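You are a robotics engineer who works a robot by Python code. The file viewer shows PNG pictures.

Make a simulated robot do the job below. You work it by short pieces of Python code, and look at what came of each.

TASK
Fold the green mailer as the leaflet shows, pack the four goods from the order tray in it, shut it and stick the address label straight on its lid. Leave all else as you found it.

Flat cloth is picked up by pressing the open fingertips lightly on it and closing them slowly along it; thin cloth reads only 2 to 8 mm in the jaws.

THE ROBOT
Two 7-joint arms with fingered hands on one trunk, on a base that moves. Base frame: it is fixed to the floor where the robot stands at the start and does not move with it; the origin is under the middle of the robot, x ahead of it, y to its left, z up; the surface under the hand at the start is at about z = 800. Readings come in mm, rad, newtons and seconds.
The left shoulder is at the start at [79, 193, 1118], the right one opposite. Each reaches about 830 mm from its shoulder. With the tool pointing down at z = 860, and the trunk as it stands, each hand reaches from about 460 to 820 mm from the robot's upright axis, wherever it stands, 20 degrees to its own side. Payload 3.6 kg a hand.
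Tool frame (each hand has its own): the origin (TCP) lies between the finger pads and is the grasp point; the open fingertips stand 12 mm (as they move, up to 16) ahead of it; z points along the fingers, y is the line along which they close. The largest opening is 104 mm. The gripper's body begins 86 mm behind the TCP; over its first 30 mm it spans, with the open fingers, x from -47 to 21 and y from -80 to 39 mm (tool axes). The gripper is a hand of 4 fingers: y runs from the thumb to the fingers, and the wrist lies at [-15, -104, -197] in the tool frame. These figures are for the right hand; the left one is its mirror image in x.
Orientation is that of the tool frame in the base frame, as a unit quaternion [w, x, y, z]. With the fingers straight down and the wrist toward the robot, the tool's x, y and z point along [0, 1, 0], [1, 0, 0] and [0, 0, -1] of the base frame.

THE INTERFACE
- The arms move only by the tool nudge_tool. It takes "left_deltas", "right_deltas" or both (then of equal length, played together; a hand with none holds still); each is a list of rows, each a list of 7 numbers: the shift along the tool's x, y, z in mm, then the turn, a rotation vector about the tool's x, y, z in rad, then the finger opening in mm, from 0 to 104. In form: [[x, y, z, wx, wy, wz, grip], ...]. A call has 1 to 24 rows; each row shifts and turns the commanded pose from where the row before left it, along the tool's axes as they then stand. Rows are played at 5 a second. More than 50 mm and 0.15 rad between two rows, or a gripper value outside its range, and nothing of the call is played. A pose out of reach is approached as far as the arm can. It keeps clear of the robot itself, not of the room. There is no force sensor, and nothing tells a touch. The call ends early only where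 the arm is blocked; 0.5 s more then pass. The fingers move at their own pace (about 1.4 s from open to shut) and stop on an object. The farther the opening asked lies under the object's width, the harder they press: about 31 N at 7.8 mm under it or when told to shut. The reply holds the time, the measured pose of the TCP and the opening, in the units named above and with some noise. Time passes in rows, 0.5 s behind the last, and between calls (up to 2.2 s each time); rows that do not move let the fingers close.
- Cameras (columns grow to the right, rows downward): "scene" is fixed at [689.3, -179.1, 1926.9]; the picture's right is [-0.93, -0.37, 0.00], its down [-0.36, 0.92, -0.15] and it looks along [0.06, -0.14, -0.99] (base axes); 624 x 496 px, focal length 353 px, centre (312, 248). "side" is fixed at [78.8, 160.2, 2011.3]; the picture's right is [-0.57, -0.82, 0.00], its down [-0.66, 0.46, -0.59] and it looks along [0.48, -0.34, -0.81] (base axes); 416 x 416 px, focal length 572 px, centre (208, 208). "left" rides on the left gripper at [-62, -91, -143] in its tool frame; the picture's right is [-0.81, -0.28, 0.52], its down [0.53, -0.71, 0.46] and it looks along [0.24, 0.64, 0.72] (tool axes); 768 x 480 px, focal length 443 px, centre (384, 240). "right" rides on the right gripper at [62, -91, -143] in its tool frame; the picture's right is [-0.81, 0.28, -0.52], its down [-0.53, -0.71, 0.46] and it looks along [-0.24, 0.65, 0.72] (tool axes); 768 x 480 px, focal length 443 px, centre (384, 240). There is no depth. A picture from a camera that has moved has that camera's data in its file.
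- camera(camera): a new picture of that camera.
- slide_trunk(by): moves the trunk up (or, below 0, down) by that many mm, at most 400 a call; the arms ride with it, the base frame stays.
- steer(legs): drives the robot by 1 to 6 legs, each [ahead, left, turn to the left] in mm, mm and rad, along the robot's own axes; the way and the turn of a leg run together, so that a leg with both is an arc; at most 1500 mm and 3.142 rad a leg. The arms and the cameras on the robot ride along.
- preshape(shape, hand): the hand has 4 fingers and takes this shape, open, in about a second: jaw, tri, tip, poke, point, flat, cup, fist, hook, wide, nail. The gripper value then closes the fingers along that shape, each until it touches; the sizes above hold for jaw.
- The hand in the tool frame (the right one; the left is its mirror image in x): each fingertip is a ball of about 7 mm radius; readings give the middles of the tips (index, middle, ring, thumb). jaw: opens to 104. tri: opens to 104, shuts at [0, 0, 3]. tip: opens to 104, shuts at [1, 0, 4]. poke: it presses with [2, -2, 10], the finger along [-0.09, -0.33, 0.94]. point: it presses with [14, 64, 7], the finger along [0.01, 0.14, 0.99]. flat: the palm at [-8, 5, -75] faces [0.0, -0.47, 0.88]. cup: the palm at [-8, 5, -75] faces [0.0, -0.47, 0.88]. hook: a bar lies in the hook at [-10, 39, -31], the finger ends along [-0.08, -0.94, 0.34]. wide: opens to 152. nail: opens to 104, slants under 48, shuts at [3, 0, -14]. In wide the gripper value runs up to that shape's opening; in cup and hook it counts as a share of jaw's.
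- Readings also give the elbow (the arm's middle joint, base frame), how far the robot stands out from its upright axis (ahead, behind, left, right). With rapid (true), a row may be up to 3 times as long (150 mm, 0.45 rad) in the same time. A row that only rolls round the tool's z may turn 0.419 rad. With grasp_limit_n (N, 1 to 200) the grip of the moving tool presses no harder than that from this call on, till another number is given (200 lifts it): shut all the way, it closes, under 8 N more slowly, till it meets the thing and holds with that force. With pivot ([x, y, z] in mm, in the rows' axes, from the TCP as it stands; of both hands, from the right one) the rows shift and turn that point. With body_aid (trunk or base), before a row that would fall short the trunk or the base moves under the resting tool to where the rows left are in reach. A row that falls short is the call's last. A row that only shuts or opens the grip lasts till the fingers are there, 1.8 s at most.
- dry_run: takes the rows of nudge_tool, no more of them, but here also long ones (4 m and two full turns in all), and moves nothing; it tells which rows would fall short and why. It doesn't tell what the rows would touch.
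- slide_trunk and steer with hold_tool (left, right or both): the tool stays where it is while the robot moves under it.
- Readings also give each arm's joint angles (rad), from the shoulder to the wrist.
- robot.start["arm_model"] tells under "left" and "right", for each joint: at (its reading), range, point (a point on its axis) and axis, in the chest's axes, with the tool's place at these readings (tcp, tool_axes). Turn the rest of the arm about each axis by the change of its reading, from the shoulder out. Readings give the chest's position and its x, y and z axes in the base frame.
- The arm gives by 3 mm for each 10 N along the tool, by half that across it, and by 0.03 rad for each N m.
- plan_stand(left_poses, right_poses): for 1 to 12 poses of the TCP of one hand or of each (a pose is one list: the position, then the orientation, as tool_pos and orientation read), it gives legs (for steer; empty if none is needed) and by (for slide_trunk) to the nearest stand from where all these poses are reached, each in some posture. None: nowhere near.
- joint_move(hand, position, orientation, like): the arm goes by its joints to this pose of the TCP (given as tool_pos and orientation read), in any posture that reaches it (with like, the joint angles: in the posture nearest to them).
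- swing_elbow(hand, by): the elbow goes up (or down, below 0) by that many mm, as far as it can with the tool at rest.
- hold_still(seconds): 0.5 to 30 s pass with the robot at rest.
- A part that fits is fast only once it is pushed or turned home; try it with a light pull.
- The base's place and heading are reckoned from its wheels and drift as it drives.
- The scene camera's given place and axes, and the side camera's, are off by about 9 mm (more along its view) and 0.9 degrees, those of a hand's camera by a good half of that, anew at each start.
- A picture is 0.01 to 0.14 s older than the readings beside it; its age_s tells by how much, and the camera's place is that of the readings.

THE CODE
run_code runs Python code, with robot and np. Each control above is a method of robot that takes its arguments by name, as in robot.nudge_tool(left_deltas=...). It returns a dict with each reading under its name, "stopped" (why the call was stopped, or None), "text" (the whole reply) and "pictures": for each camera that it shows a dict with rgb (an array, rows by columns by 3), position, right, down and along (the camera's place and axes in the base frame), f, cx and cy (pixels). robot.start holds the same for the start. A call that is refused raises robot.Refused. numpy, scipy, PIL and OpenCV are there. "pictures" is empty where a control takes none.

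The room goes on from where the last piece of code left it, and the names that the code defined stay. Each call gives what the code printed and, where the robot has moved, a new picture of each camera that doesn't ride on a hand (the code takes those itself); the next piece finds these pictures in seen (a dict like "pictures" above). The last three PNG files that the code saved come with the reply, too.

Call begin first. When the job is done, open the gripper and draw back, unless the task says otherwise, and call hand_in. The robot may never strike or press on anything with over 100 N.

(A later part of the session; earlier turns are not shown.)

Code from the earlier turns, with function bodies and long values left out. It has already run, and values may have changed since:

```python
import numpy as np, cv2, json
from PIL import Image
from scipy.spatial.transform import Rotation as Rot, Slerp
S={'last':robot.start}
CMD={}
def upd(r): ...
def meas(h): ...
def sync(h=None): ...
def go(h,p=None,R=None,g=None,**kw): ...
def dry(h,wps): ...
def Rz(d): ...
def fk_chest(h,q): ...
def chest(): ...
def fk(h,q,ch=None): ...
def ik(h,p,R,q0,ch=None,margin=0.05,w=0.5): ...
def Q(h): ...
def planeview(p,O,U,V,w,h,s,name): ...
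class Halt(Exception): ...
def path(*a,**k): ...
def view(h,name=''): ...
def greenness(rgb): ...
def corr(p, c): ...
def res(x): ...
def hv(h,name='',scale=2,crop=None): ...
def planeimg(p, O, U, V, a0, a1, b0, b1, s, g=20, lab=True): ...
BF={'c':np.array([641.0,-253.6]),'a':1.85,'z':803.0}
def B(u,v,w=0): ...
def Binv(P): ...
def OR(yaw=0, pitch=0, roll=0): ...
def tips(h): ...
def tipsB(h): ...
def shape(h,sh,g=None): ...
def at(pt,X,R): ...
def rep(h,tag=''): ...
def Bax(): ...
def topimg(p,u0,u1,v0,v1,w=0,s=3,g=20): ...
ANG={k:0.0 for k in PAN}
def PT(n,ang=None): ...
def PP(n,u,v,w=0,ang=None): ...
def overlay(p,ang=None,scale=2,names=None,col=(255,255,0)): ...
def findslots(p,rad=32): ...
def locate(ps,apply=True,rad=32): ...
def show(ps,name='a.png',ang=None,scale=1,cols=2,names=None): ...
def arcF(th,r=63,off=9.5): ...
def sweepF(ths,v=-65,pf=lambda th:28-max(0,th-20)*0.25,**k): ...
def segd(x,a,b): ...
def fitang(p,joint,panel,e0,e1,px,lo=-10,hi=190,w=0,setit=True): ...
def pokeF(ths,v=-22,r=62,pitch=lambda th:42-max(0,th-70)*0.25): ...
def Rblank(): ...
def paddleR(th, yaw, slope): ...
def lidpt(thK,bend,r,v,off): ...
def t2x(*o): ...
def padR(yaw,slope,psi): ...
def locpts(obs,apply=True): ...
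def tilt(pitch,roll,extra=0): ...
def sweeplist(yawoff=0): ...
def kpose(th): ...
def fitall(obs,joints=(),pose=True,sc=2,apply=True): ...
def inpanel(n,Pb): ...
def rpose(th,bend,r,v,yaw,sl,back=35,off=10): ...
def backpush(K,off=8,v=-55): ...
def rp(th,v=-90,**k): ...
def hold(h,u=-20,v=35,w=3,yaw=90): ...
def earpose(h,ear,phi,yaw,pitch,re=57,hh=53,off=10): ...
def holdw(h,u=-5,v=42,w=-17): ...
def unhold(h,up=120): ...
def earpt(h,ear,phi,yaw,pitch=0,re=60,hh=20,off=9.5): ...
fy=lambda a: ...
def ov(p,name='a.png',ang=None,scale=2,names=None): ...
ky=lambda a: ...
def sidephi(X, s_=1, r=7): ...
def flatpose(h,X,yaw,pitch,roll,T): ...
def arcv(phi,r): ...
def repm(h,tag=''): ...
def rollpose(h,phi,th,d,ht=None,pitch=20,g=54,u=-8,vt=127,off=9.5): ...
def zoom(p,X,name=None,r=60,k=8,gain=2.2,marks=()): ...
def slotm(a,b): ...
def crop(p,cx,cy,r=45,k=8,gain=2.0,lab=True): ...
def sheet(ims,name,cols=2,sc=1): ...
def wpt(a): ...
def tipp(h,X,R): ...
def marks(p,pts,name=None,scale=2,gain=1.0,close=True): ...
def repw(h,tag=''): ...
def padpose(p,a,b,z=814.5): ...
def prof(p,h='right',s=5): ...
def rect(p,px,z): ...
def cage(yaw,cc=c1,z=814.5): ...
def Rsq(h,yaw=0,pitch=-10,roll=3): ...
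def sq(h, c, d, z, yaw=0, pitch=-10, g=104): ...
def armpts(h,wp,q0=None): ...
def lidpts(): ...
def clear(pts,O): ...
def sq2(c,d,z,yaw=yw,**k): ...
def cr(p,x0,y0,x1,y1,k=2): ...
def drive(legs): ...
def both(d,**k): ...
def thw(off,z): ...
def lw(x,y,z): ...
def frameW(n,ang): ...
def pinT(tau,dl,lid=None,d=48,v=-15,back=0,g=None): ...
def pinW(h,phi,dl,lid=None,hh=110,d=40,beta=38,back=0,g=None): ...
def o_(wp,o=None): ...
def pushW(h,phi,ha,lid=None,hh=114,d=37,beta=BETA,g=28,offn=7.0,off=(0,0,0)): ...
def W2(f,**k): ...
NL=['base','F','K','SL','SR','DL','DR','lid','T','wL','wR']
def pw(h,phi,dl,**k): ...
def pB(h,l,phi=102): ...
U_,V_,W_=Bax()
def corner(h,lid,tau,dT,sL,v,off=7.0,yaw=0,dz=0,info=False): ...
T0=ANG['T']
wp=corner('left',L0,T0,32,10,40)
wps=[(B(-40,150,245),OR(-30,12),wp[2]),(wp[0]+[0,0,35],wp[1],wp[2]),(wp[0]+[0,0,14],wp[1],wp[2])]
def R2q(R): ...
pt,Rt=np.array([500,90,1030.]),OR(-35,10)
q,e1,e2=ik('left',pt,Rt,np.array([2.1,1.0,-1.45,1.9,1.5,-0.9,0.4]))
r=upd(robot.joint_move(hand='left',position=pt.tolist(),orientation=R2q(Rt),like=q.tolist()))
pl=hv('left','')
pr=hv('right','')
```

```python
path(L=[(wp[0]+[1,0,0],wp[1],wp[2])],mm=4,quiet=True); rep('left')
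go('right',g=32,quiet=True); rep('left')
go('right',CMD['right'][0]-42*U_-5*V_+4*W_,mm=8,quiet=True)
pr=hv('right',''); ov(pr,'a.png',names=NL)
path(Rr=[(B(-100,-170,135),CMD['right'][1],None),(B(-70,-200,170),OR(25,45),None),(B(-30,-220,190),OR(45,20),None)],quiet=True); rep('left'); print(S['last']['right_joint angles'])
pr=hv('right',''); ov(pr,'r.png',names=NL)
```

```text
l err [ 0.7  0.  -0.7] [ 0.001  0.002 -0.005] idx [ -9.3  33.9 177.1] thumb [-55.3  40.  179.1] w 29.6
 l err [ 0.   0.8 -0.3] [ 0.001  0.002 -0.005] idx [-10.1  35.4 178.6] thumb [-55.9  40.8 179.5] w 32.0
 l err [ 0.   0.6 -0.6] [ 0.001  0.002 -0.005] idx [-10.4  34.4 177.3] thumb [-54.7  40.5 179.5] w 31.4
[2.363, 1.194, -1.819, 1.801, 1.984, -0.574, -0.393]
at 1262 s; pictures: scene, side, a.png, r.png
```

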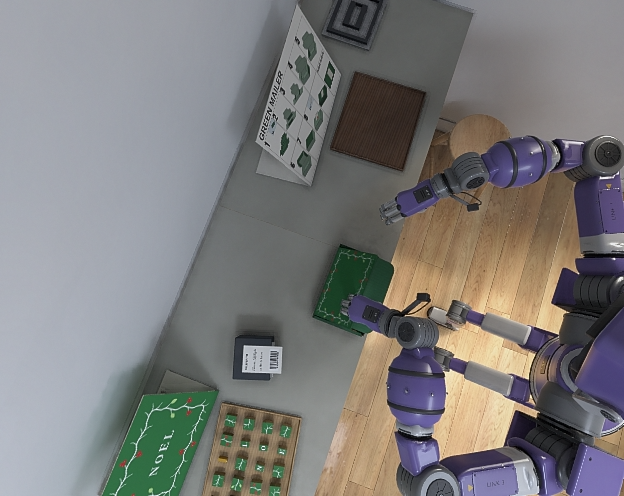

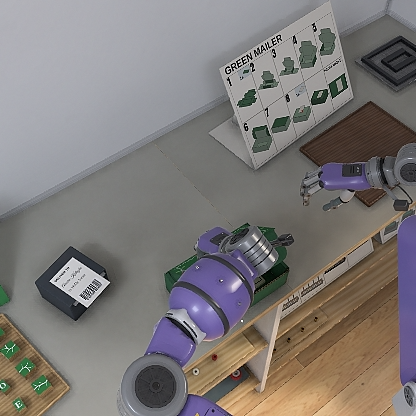

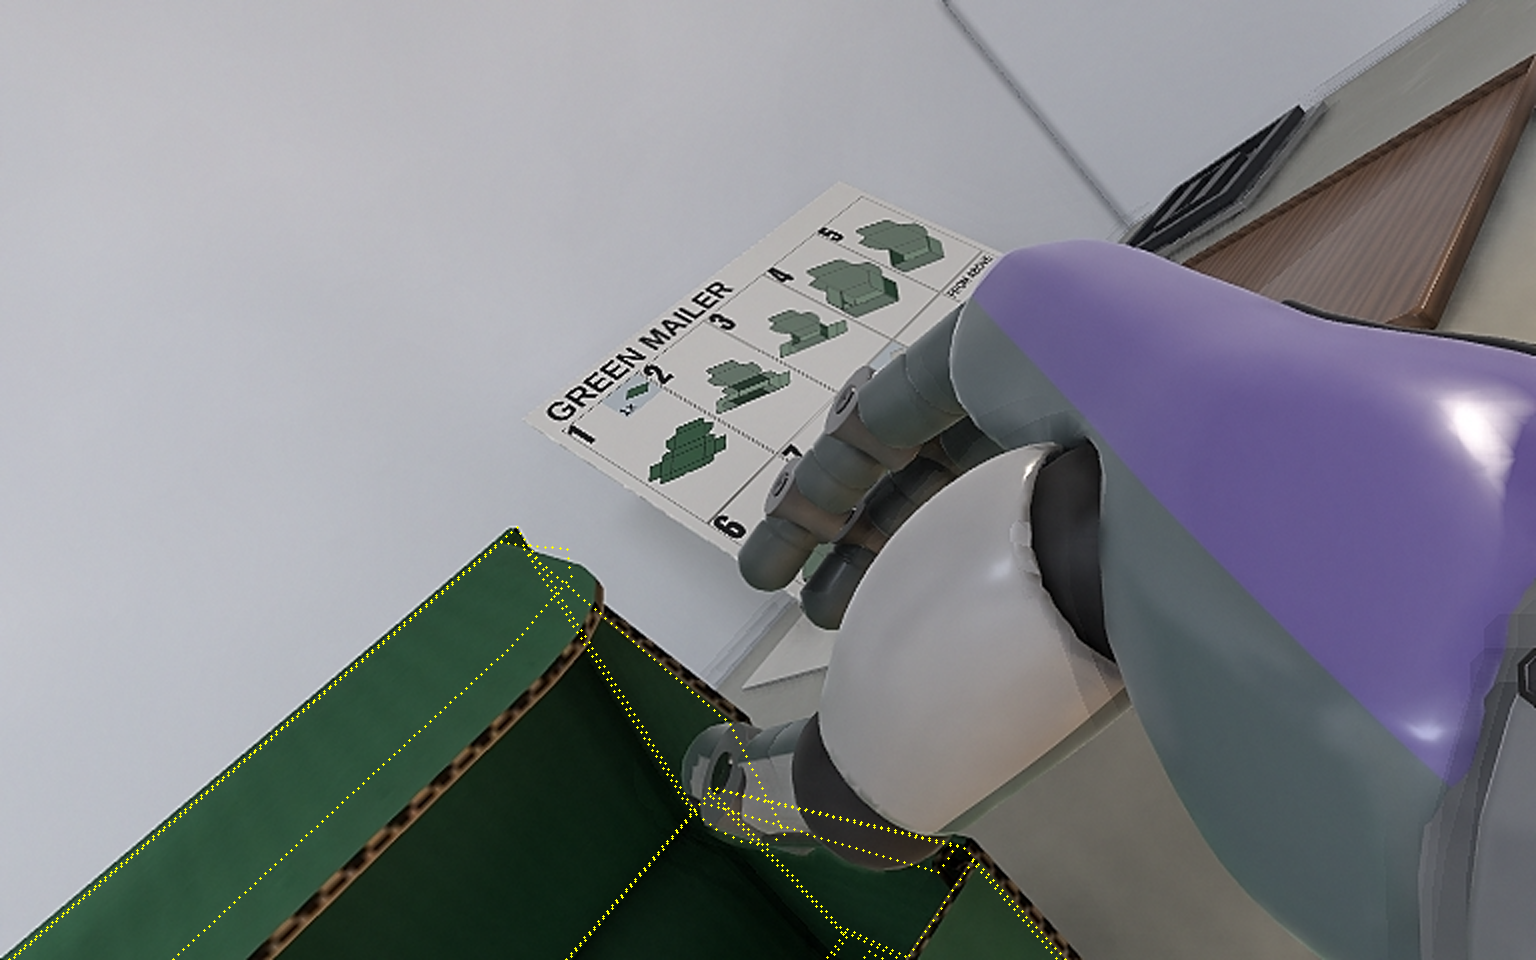

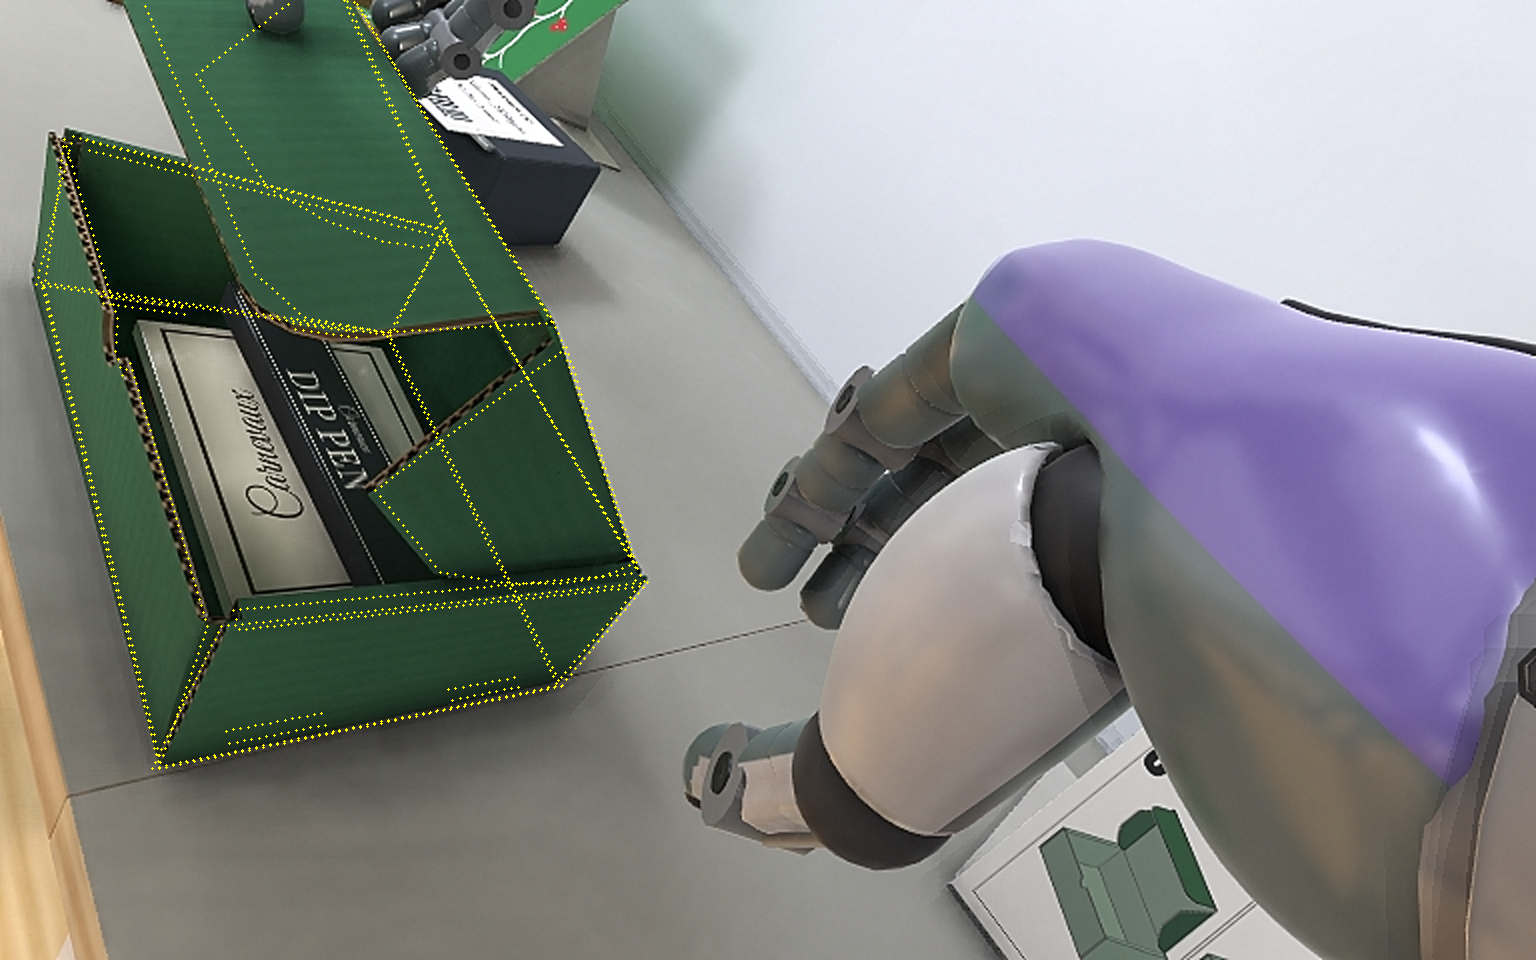

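```python
fitall([(pr,(157,767),'base',(-78,-119,-2)),(pr,(565,680),'base',(78,-119,-2)),(pr,(237,598),'DR',(-73.5,-199.5,-1.5)),(pr,(65,129),'DL',(-73.5,190,-1.5)),(pr,(204,619),'F',(-149.2,-116.5,-1.5)),(pr,(643,568),'K',(149.2,-116.5,-1.5)),
        (pr,(555,318),'lid',(298.6,-107.5,-1)),(pr,(368,487),'wR',(269,-170.5,0)),(pr,(238,285),'T',(365,-80,0))],joints=('lid','T','K','F'))
print(Binv(CMD['left'][0]))
vL=Binv(CMD['left'][0])[1]; T0=ANG['T']
path(L=[corner('left',l,t,32,s,vL) for l,t,s in ((50,T0,12),(56,T0+1,14),(62,T0+2,16))],mm=4,rad=0.05,quiet=True); rep('left')
an=dict(ANG); an['lid']=62; an['T']=T0+2
pr=hv('right',''); ov(pr,'r.png',an,names=NL)
def back(du=0,dw=0,roll=16,vc=15,g=80):
    R=OR(93.6,0,-roll); return (at([6,g/2+7,3.5],B(88+du,vc+47,56+dw),R),R,g)
print(back()[1].round(2))
dry('right',[back(12,70),back(12,0),back()])
```

```text
pose [ 567.1 -228.4] 2.74 {'lid': np.float64(43.5), 'T': np.float64(65.9), 'K': np.float64(89.6), 'F': np.float64(85.3)} res [ 0.  1. -3. -2. -0. -2.  1. -1.  0.  2. -2.  1. -2.  3. -0. -2.  2. -0.]
[-28.867  36.048 182.448]
 l err [-1.  -0.8 -0. ] [-0.003  0.    -0.004] idx [-38.5  29.8 140.8] thumb [-85.3  35.2 127.3] w 32.7
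[[-0.96 -0.11  0.27]
 [-0.11  0.99  0.03]
 [-0.28  0.   -0.96]]
right hand would fall short: row 1, 2, 3 (row 1: the arm is stretched; short by 11.0 mm and 0.035 rad; the last pose is in reach with the trunk moved by -50.0 mm; with body_aid the robot looks for a place from which the rows are in reach)
right fingertips at the last pose, as now bent (base frame): [[654.0, -185.0, 858.0], [670.0, -183.0, 863.0], [685.0, -181.0, 871.0], [665.0, -231.0, 861.0]]
at 1265 s; pictures: scene, side, r.png
```

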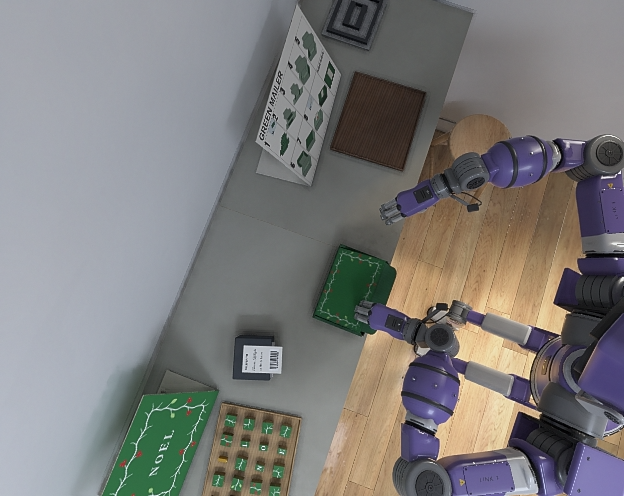

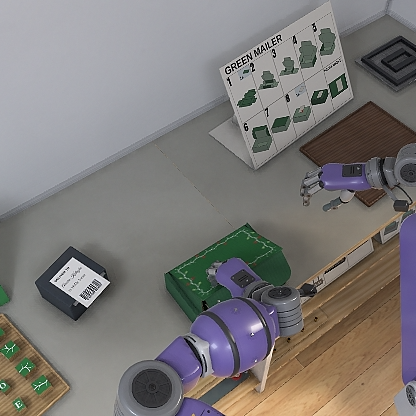

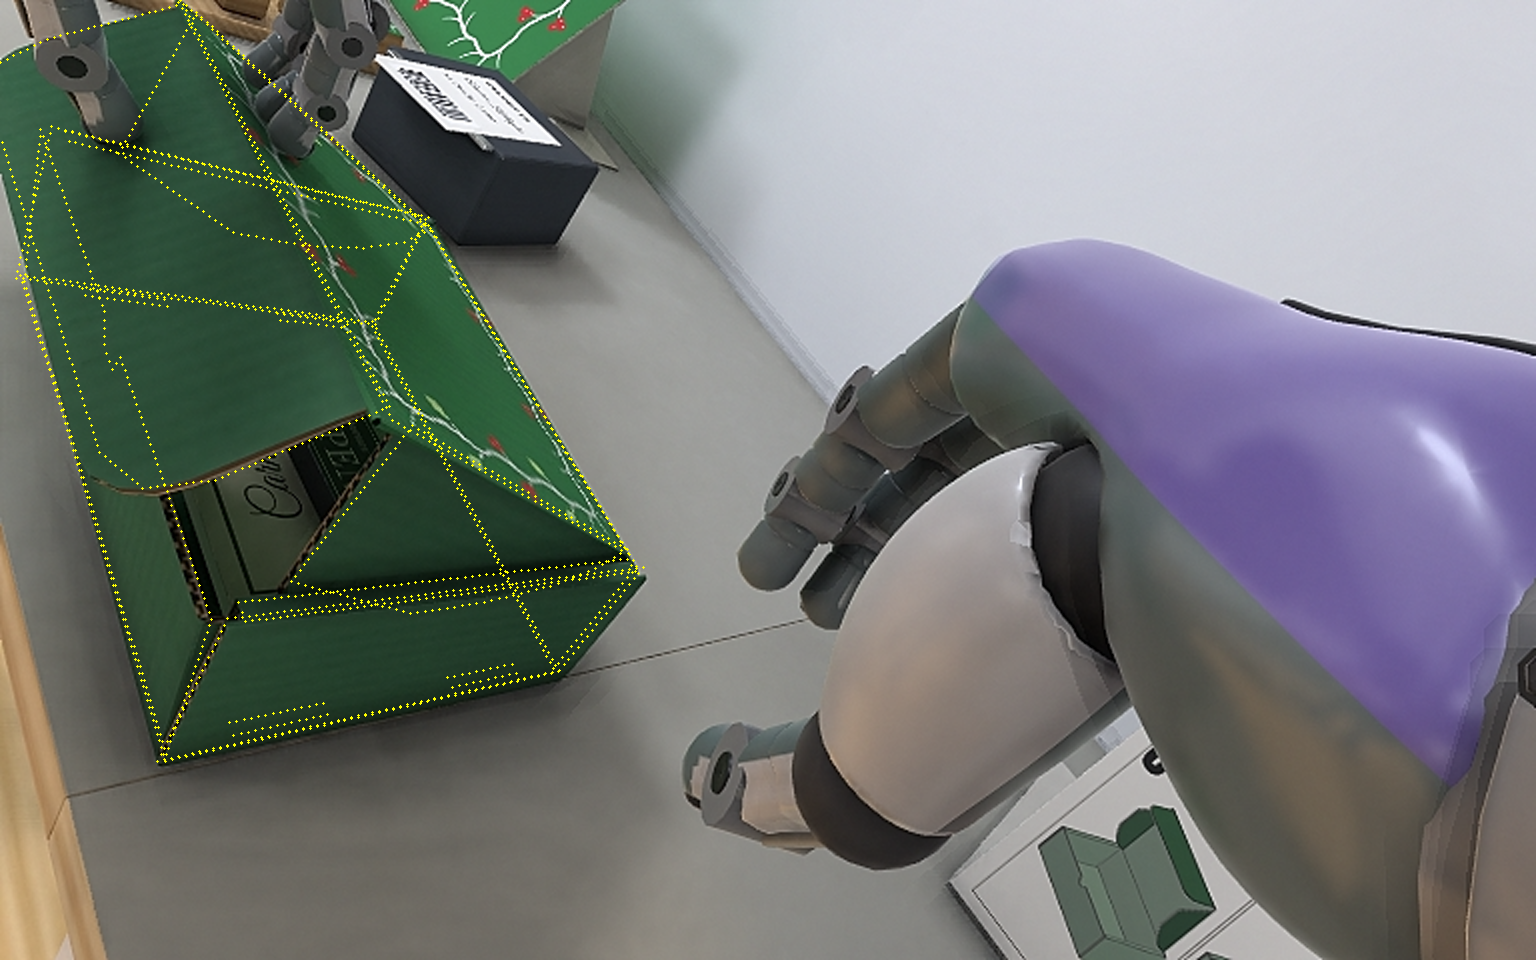

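```python
def back(du=0,dw=0,roll=16,yaw=70,v=34,g=12):
    R=OR(yaw,0,-roll); return (at([0,-g/2-7,3.5],B(89+du,v,56+dw),R),R,g)
for yaw,roll in ((70,10),(70,18),(55,10),(45,5),(60,15)):
    b=back(yaw=yaw,roll=roll); print(yaw,roll,'cam',Binv(b[0]+b[1]@[62,-91,-143]).round(0),'thumbjoint',Binv(b[0]+b[1]@[0,-25,-48]).round(0),'wrist',Binv(b[0]+b[1]@[-15,-104,-197]).round(0))
    dry('right',[back(12,60,roll,yaw),back(12,0,roll,yaw),b])
print('left cam',Binv(meas('left')[0]+meas('left')[1]@[-62,-91,-143]))
```

```text
70 10 cam [-19. -10. 190.] thumbjoint [ 76.  26. 107.] wrist [ 39. -45. 256.]
every row is in reach
right fingertips at the last pose, as now bent (base frame): [[659.0, -153.0, 857.0], [675.0, -158.0, 860.0], [689.0, -162.0, 867.0], [650.0, -199.0, 859.0]]
70 18 cam [-36.  -4. 176.] thumbjoint [ 70.  28. 105.] wrist [ 13. -35. 251.]
every row is in reach
right fingertips at the last pose, as now bent (base frame): [[659.0, -153.0, 857.0], [675.0, -157.0, 862.0], [688.0, -162.0, 871.0], [650.0, -199.0, 859.0]]
55 10 cam [-27.  20. 190.] thumbjoint [ 75.  29. 107.] wrist [ 20. -29. 256.]
every row is in reach
right fingertips at the last pose, as now bent (base frame): [[668.0, -155.0, 857.0], [682.0, -164.0, 860.0], [695.0, -172.0, 867.0], [648.0, -198.0, 859.0]]
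45 5 cam [-19.  32. 197.] thumbjoint [ 77.  29. 107.] wrist [ 23. -29. 257.]
every row is in reach
right fingertips at the last pose, as now bent (base frame): [[674.0, -158.0, 858.0], [686.0, -169.0, 859.0], [698.0, -180.0, 865.0], [646.0, -197.0, 859.0]]
60 15 cam [-35.  15. 181.] thumbjoint [ 71.  30. 106.] wrist [ 11. -26. 254.]
every row is in reach
right fingertips at the last pose, as now bent (base frame): [[665.0, -154.0, 857.0], [680.0, -162.0, 861.0], [693.0, -168.0, 869.0], [649.0, -198.0, 859.0]]
left cam [-190.417  -25.83   249.041]
at 1265 s; pictures: scene, side
```

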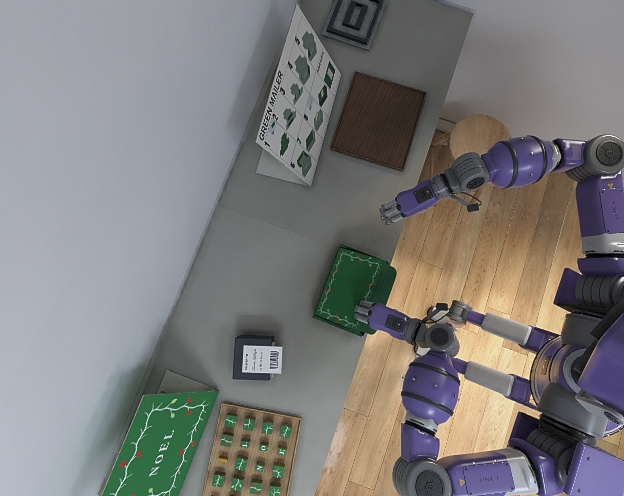

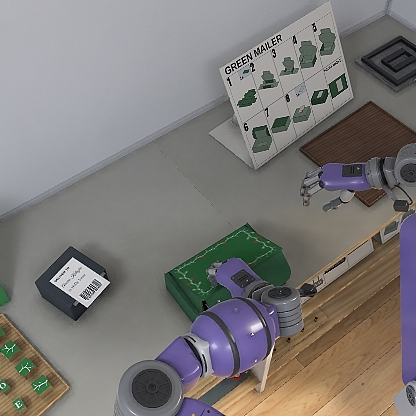

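```python
def back(du=0,dw=0,roll=11,yaw=78,v=26,g=12):
    R=OR(yaw,0,-roll); return (at([0,-g/2-7,3.5],B(89+du,v,56+dw),R),R,g)
b=back(); print('cam',Binv(b[0]+b[1]@[62,-91,-143]).round(0))
pre=[(B(70,-190,170),OR(65,5,-5),12),(B(100,-80,135),b[1],12),back(14,45),back(12,0)]
dry('right',pre+[b])
path(Rr=pre,mm=20,quiet=True); rep('right')
pr=hv('right',''); ov(pr,'r.png',an,names=NL); pl=hv('left',''); ov(pl,'l.png',an,names=NL)
```

```text
cam [-14. -32. 188.]
right hand would fall short: row 3, 4 (row 3: the arm is stretched; short by 10.0 mm and 0.0 rad; another posture of the arm reaches the last pose; with body_aid the robot looks for a place from which the rows are in reach)
right fingertips at the last pose, as now bent (base frame): [[654.0, -160.0, 857.0], [671.0, -163.0, 861.0], [686.0, -165.0, 867.0], [652.0, -207.0, 859.0]]
right hand would fall short: row 19, 22 (row 19: the arm is stretched; short by 7.0 mm and 0.0 rad; the last pose is in reach with the trunk moved by -50.0 mm; with body_aid the robot looks for a place from which the rows are in reach)
right fingertips at the last pose, as now bent (base frame): [[666.0, -159.0, 858.0], [683.0, -162.0, 861.0], [697.0, -164.0, 868.0], [664.0, -207.0, 860.0]]
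Traceback (most recent call last):
  File "code239", line 6, in <module>
    path(Rr=pre,mm=20,quiet=True); rep('right')
    ~~~~^^^^^^^^^^^^^^^^^^^^^^^^^
  File "code10", line 8, in path
    with contextlib.redirect_stdout(buf): return _old(*a,**k)
                                                 ~~~~^^^^^^^^
Halt: dry run falls short (chunk at row 0 of 22)
at 1265 s; pictures: scene, side
```

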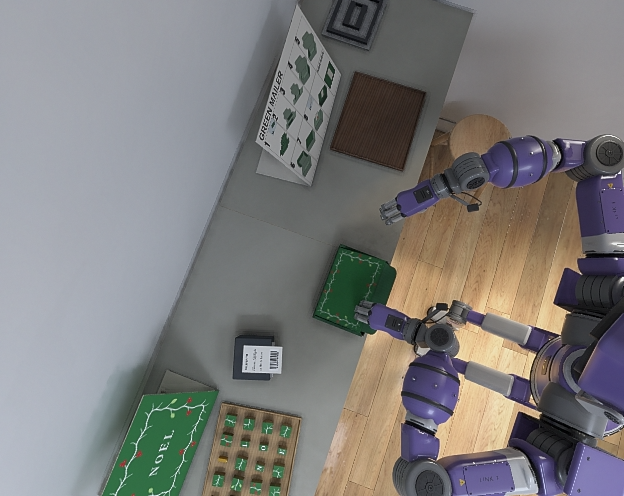

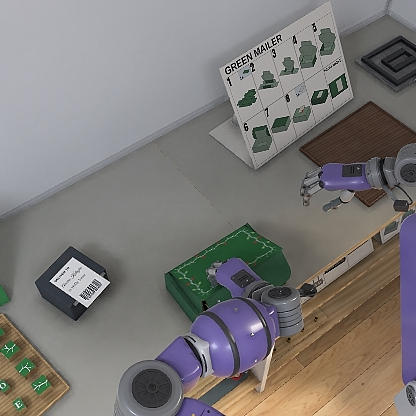

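```python
before=meas('left')
r=upd(robot.steer(legs=[[35,0,0]],hold_tool='left')); print(r['stopped'],r['robot x, y, heading'],(meas('left')[0]-before[0]).round(1)); sync(); 
pl=hv('left',''); ov(pl,'l.png',an,names=NL)
path(Rr=pre,mm=20,quiet=True); rep('right')
pr=hv('right',''); ov(pr,'r.png',an,names=NL)
```

```text
None [4.1, -245.3, -0.008] [ 0.9  1.  -0.1]
 r err [ 0.3 -0.8  1. ] [-0.002 -0.003 -0.004] idx [100.7  51.6  55. ] thumb [100.4  23.7  57.9] w 11.3
at 1272 s; pictures: scene, side, l.png, r.png
```

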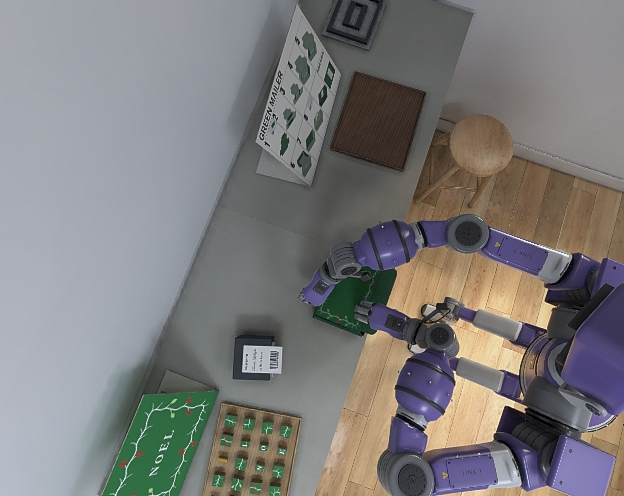

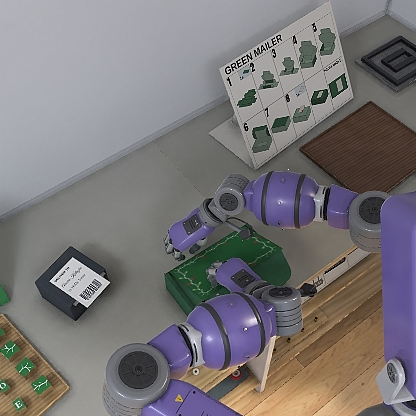

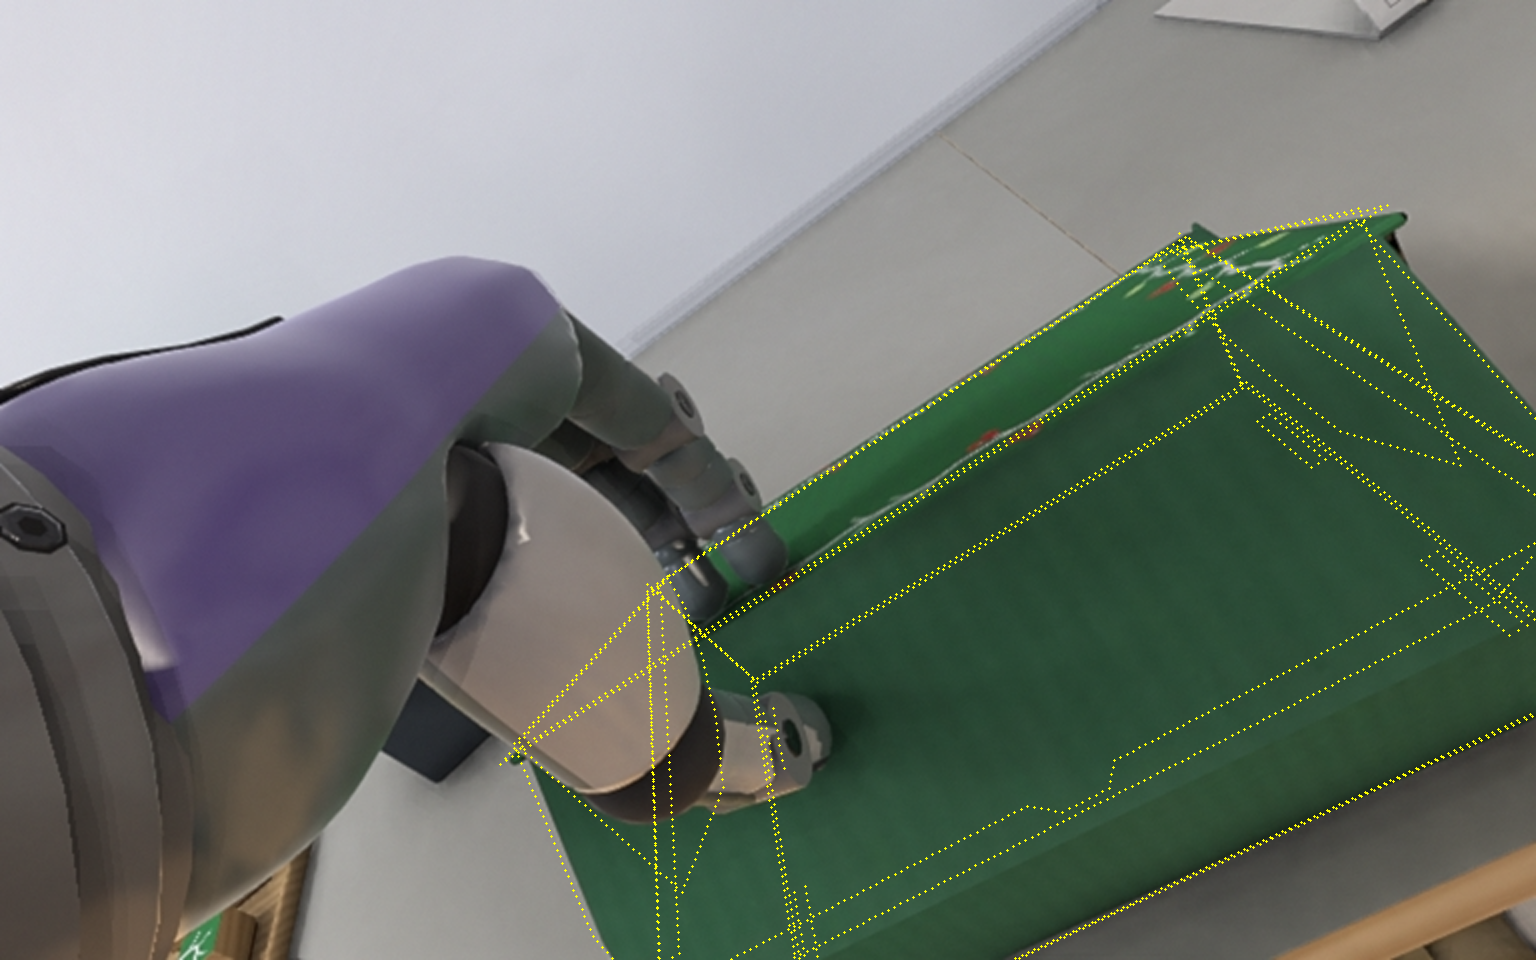

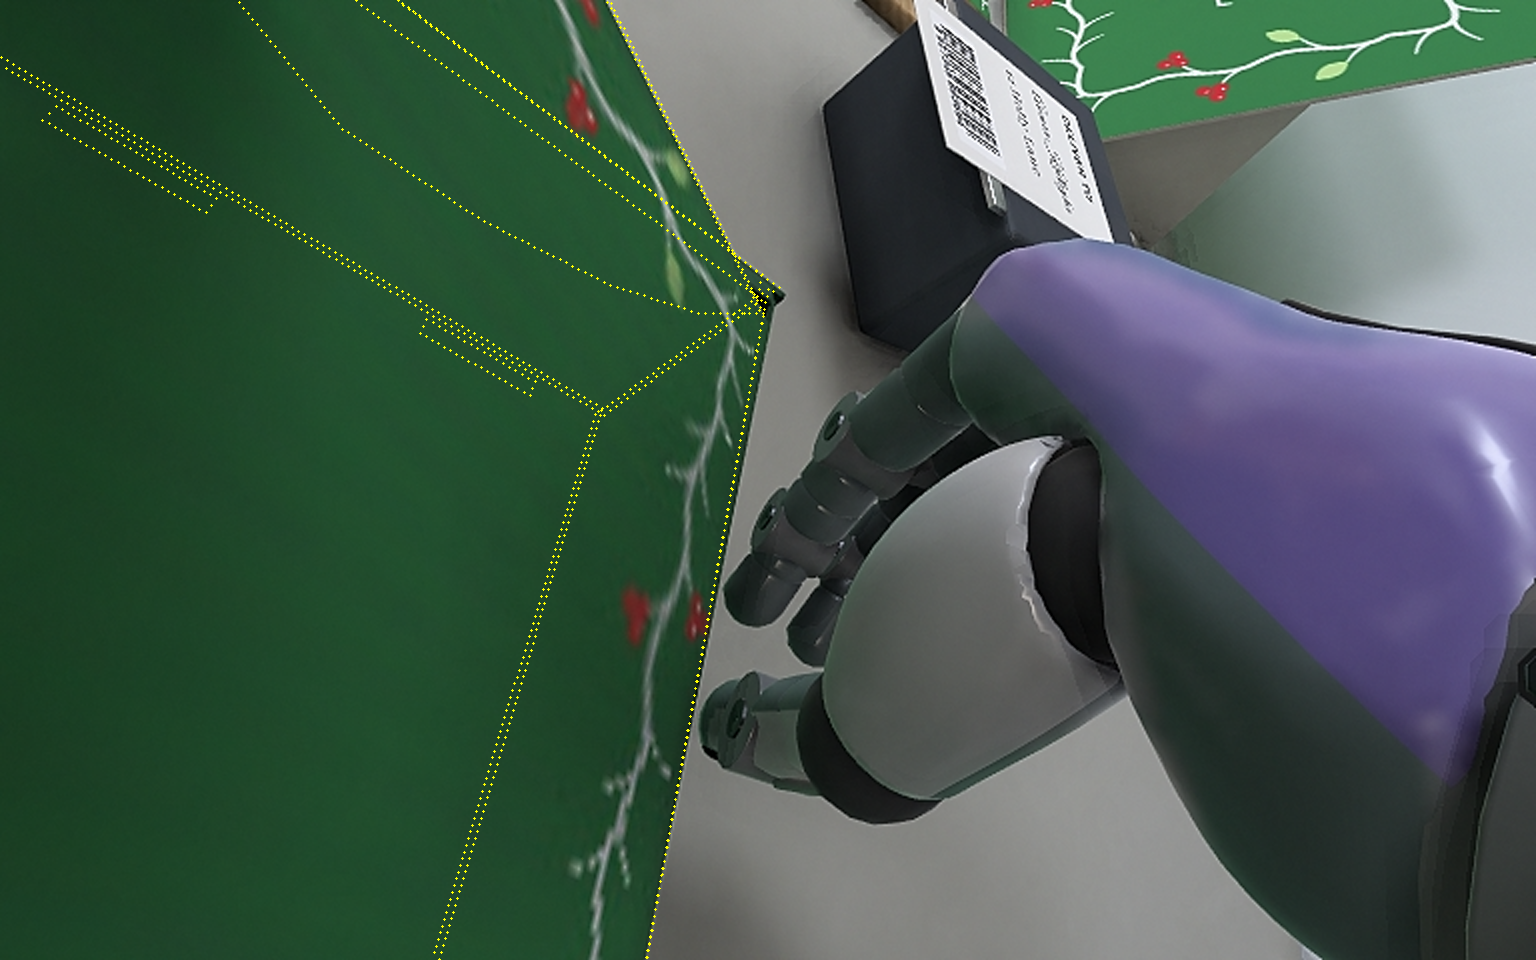

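```python
path(Rr=[back(3,0)],mm=2,quiet=True); rep('right')
vL=36
seq=[(62,75,34,17),(62,84,37,18),(62,93,39,19),(62,101,40,20)]
for a in seq: corner('left',*a,vL,info=True)
path(L=[corner('left',*a,vL) for a in seq],mm=3,rad=0.05,quiet=True); rep('left'); rep('right')
an.update(lid=62,T=101)
pl=hv('left',''); ov(pl,'l.png',an,names=['F','T','lid','DL','DR']); pr=hv('right',''); ov(pr,'r.png',an,names=NL)
```

```text
r err [ 1.1 -0.3 -0. ] [-0.002 -0.003 -0.004] idx [92.5 52.1 54. ] thumb [92.2 24.2 56.9] w 11.3
thumb [-82.  36. 122.] fing [-37.  36. 140.] pitch 21.3 g 34.9
thumb [-80.  36. 116.] fing [-36.  36. 140.] pitch 28.2 g 36.5
thumb [-77.  36. 110.] fing [-35.  36. 139.] pitch 34.7 g 36.7
thumb [-72.  36. 106.] fing [-34.  36. 139.] pitch 40.2 g 35.9
 l err [-1.7 -0.5  0.8] [-0.001  0.002 -0.003] idx [-36.   29.2 138.6] thumb [-76.3  37.1 106.7] w 36.5
 r err [ 1.  -0.4  0.2] [-0.002  0.001 -0.002] idx [92.4 52.  54.2] thumb [93.9 23.7 57. ] w 11.6
at 1276 s; pictures: scene, side, l.png, r.png
```

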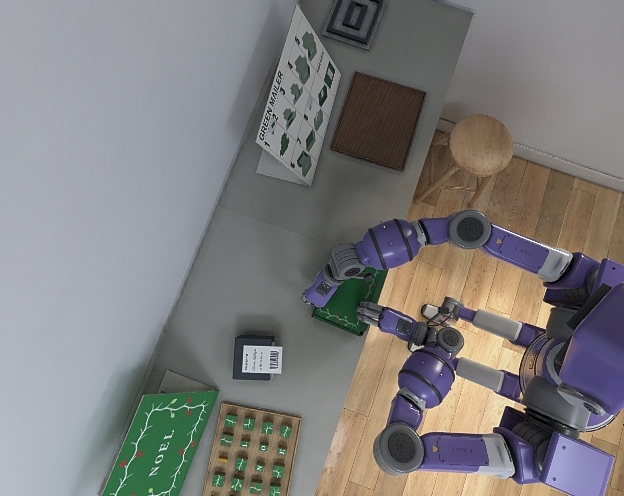

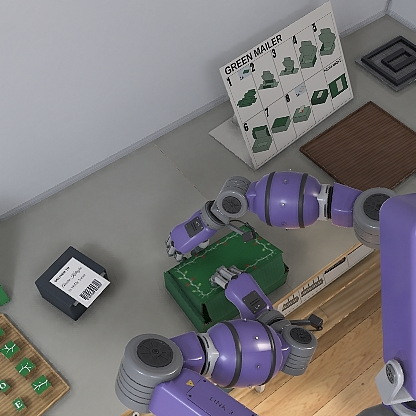

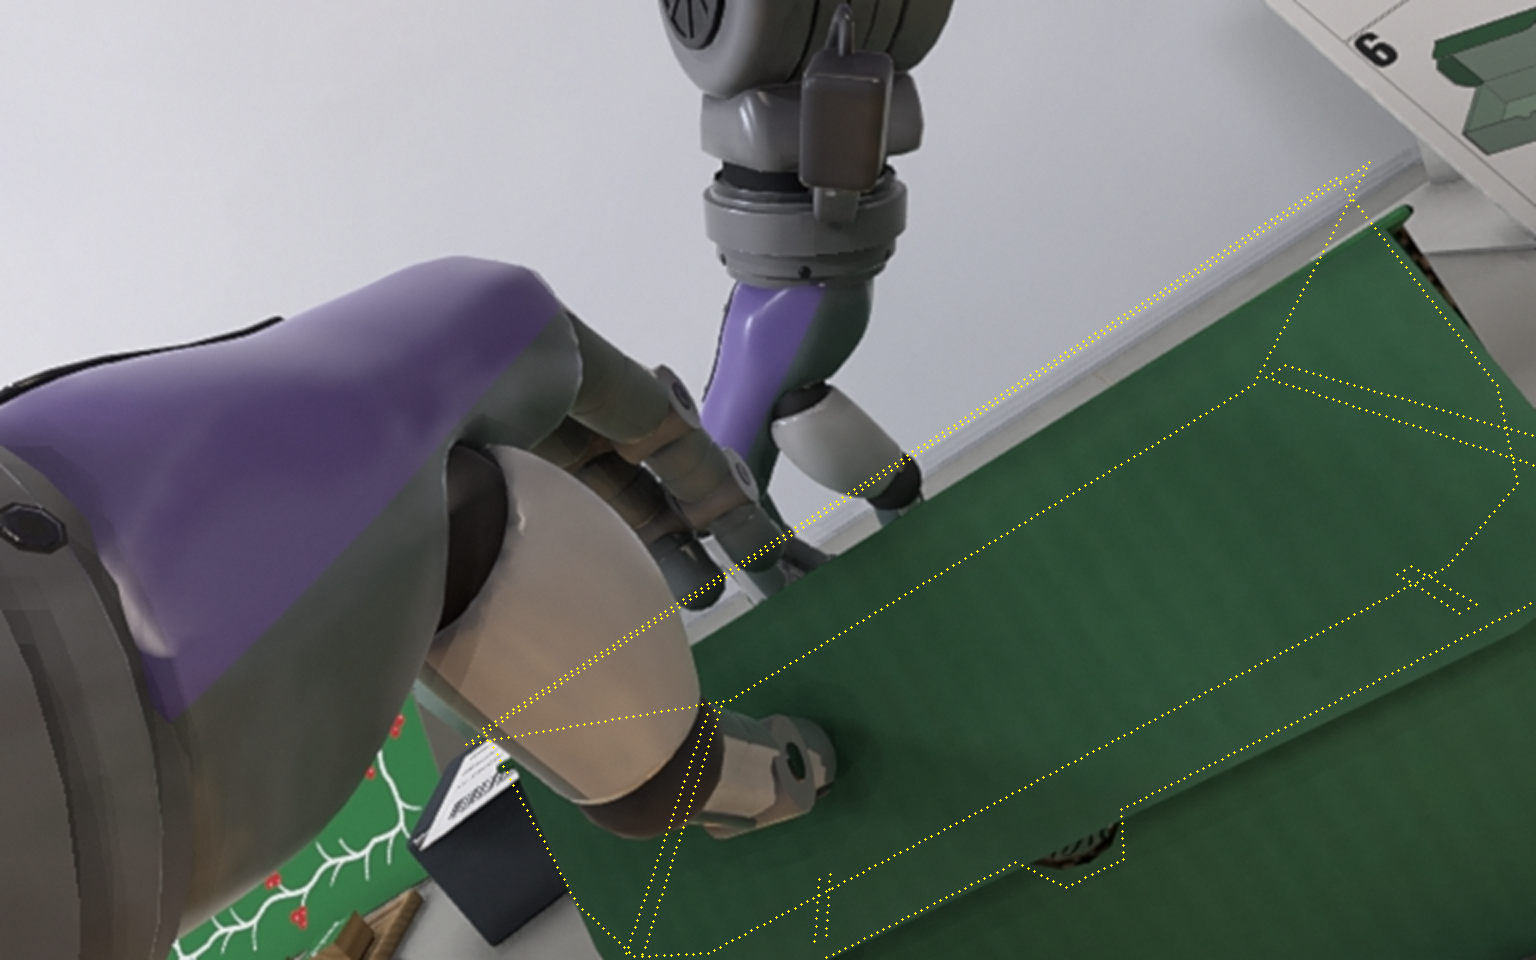

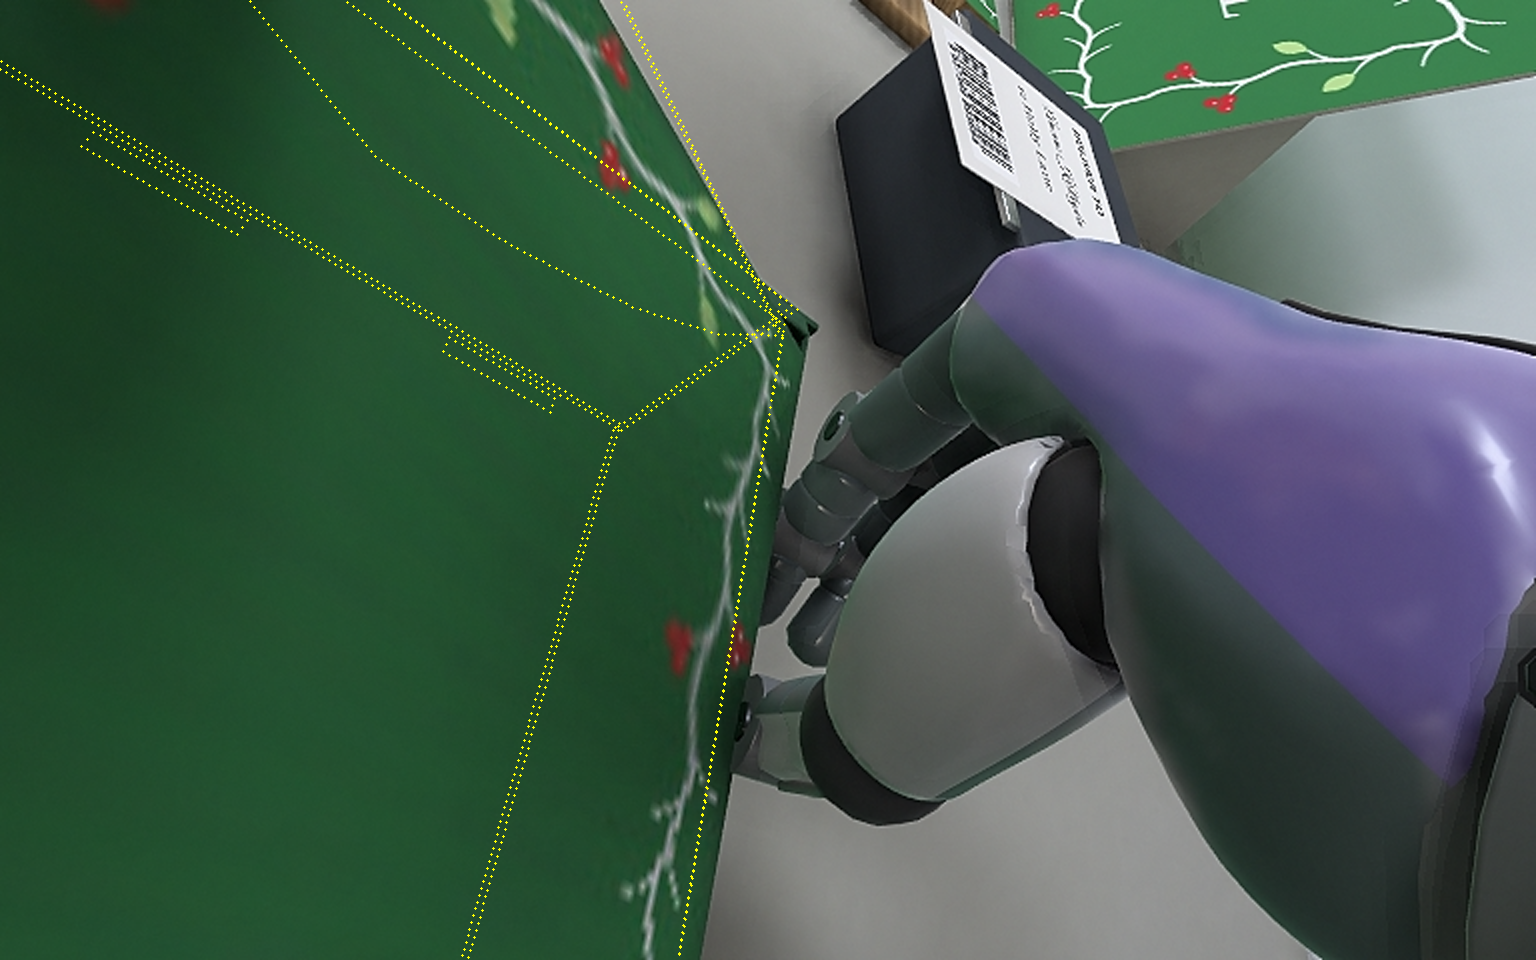

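```python
Image.fromarray(np.clip(cv2.resize(np.asarray(pl['rgb']).astype(np.float32)[240:480,380:768],None,fx=4,fy=4,interpolation=cv2.INTER_CUBIC)*2.6,0,255).astype(np.uint8)).save('a.png')
ANG.update(lid=68,T=85)
fitall([(pl,(1410,210),'lid',(298.6,-107.5,-1)),(pl,(500,768),'lid',(298.6,107.5,-1)),(pr,(818,328),'K',(149.2,115,-1.5)),(pl,(1075,868),'F',(-139,0,0))],joints=('lid','K'),apply=False)
print(tipsB('left').round(1))
```

```text
pose [ 570.4 -228.9] 1.11 {'lid': np.float64(66.7), 'K': np.float64(89.5)} res [-3.  2. -4.  3. -3.  6.  4. -1.]
[[-36.   29.2 138.6]
 [-35.6  46.9 139.4]
 [-37.7  63.7 143.4]
 [-76.3  37.1 106.7]]
at 1276 s; pictures: a.png
```

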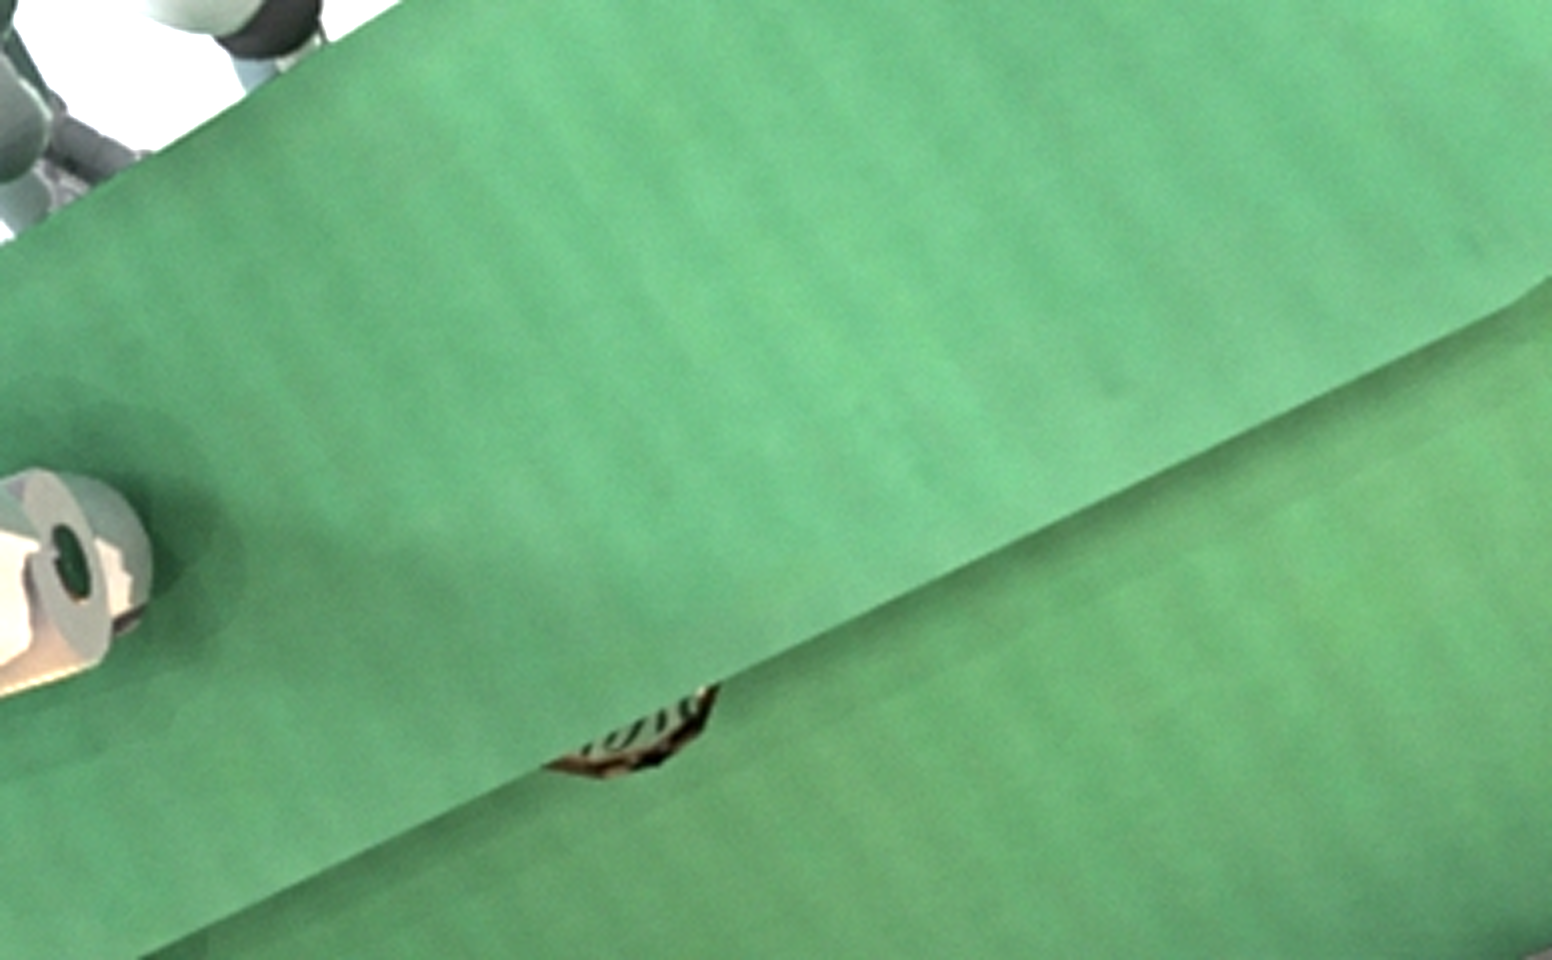

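```python
BF['c']=np.array([571,-228.9]); BF['a']=2.0; ANG.update(K=89,lid=67,T=86)
print(tipsB('left').round(1)); corner('left',67,86,33.5,20,vL,info=True)
seq=[(63,87,33.5,20),(61.5,90,33.5,20),(61.5,97,33.5,20),(61.5,104,33.5,20)]
for a in seq: corner('left',*a,vL,info=True)
path(L=[corner('left',*a,vL) for a in seq],mm=2.5,rad=0.05,quiet=True); rep('left'); rep('right')
an=dict(ANG); an.update(lid=61.5,T=104)
pl=hv('left',''); ov(pl,'l.png',an,names=['F','T','lid','DL','DR']); pr=hv('right',''); ov(pr,'r.png',an,names=NL)
```

```text
[[-40.3  29.3 138.6]
 [-40.2  47.  139.4]
 [-42.5  63.8 143.4]
 [-80.7  36.7 106.7]]
thumb [-80.  36. 106.] fing [-38.  36. 130.] pitch 30.0 g 34.2
thumb [-77.  36. 116.] fing [-34.  36. 138.] pitch 26.7 g 34.0
thumb [-74.  36. 119.] fing [-32.  36. 141.] pitch 27.1 g 33.3
thumb [-71.  36. 117.] fing [-32.  36. 141.] pitch 31.8 g 31.6
thumb [-67.  36. 115.] fing [-32.  36. 141.] pitch 36.6 g 29.7
 l err [-1.2  0.4  0.8] [ 0.002  0.004 -0.001] idx [-36.4  31.1 140. ] thumb [-69.9  36.  114.8] w 30.1
 r err [ 1.  -0.1  0.4] [-0.004  0.001 -0.002] idx [87.8 54.1 54.4] thumb [89.7 25.8 57.2] w 12.5
at 1279 s; pictures: scene, side, l.png, r.png
```

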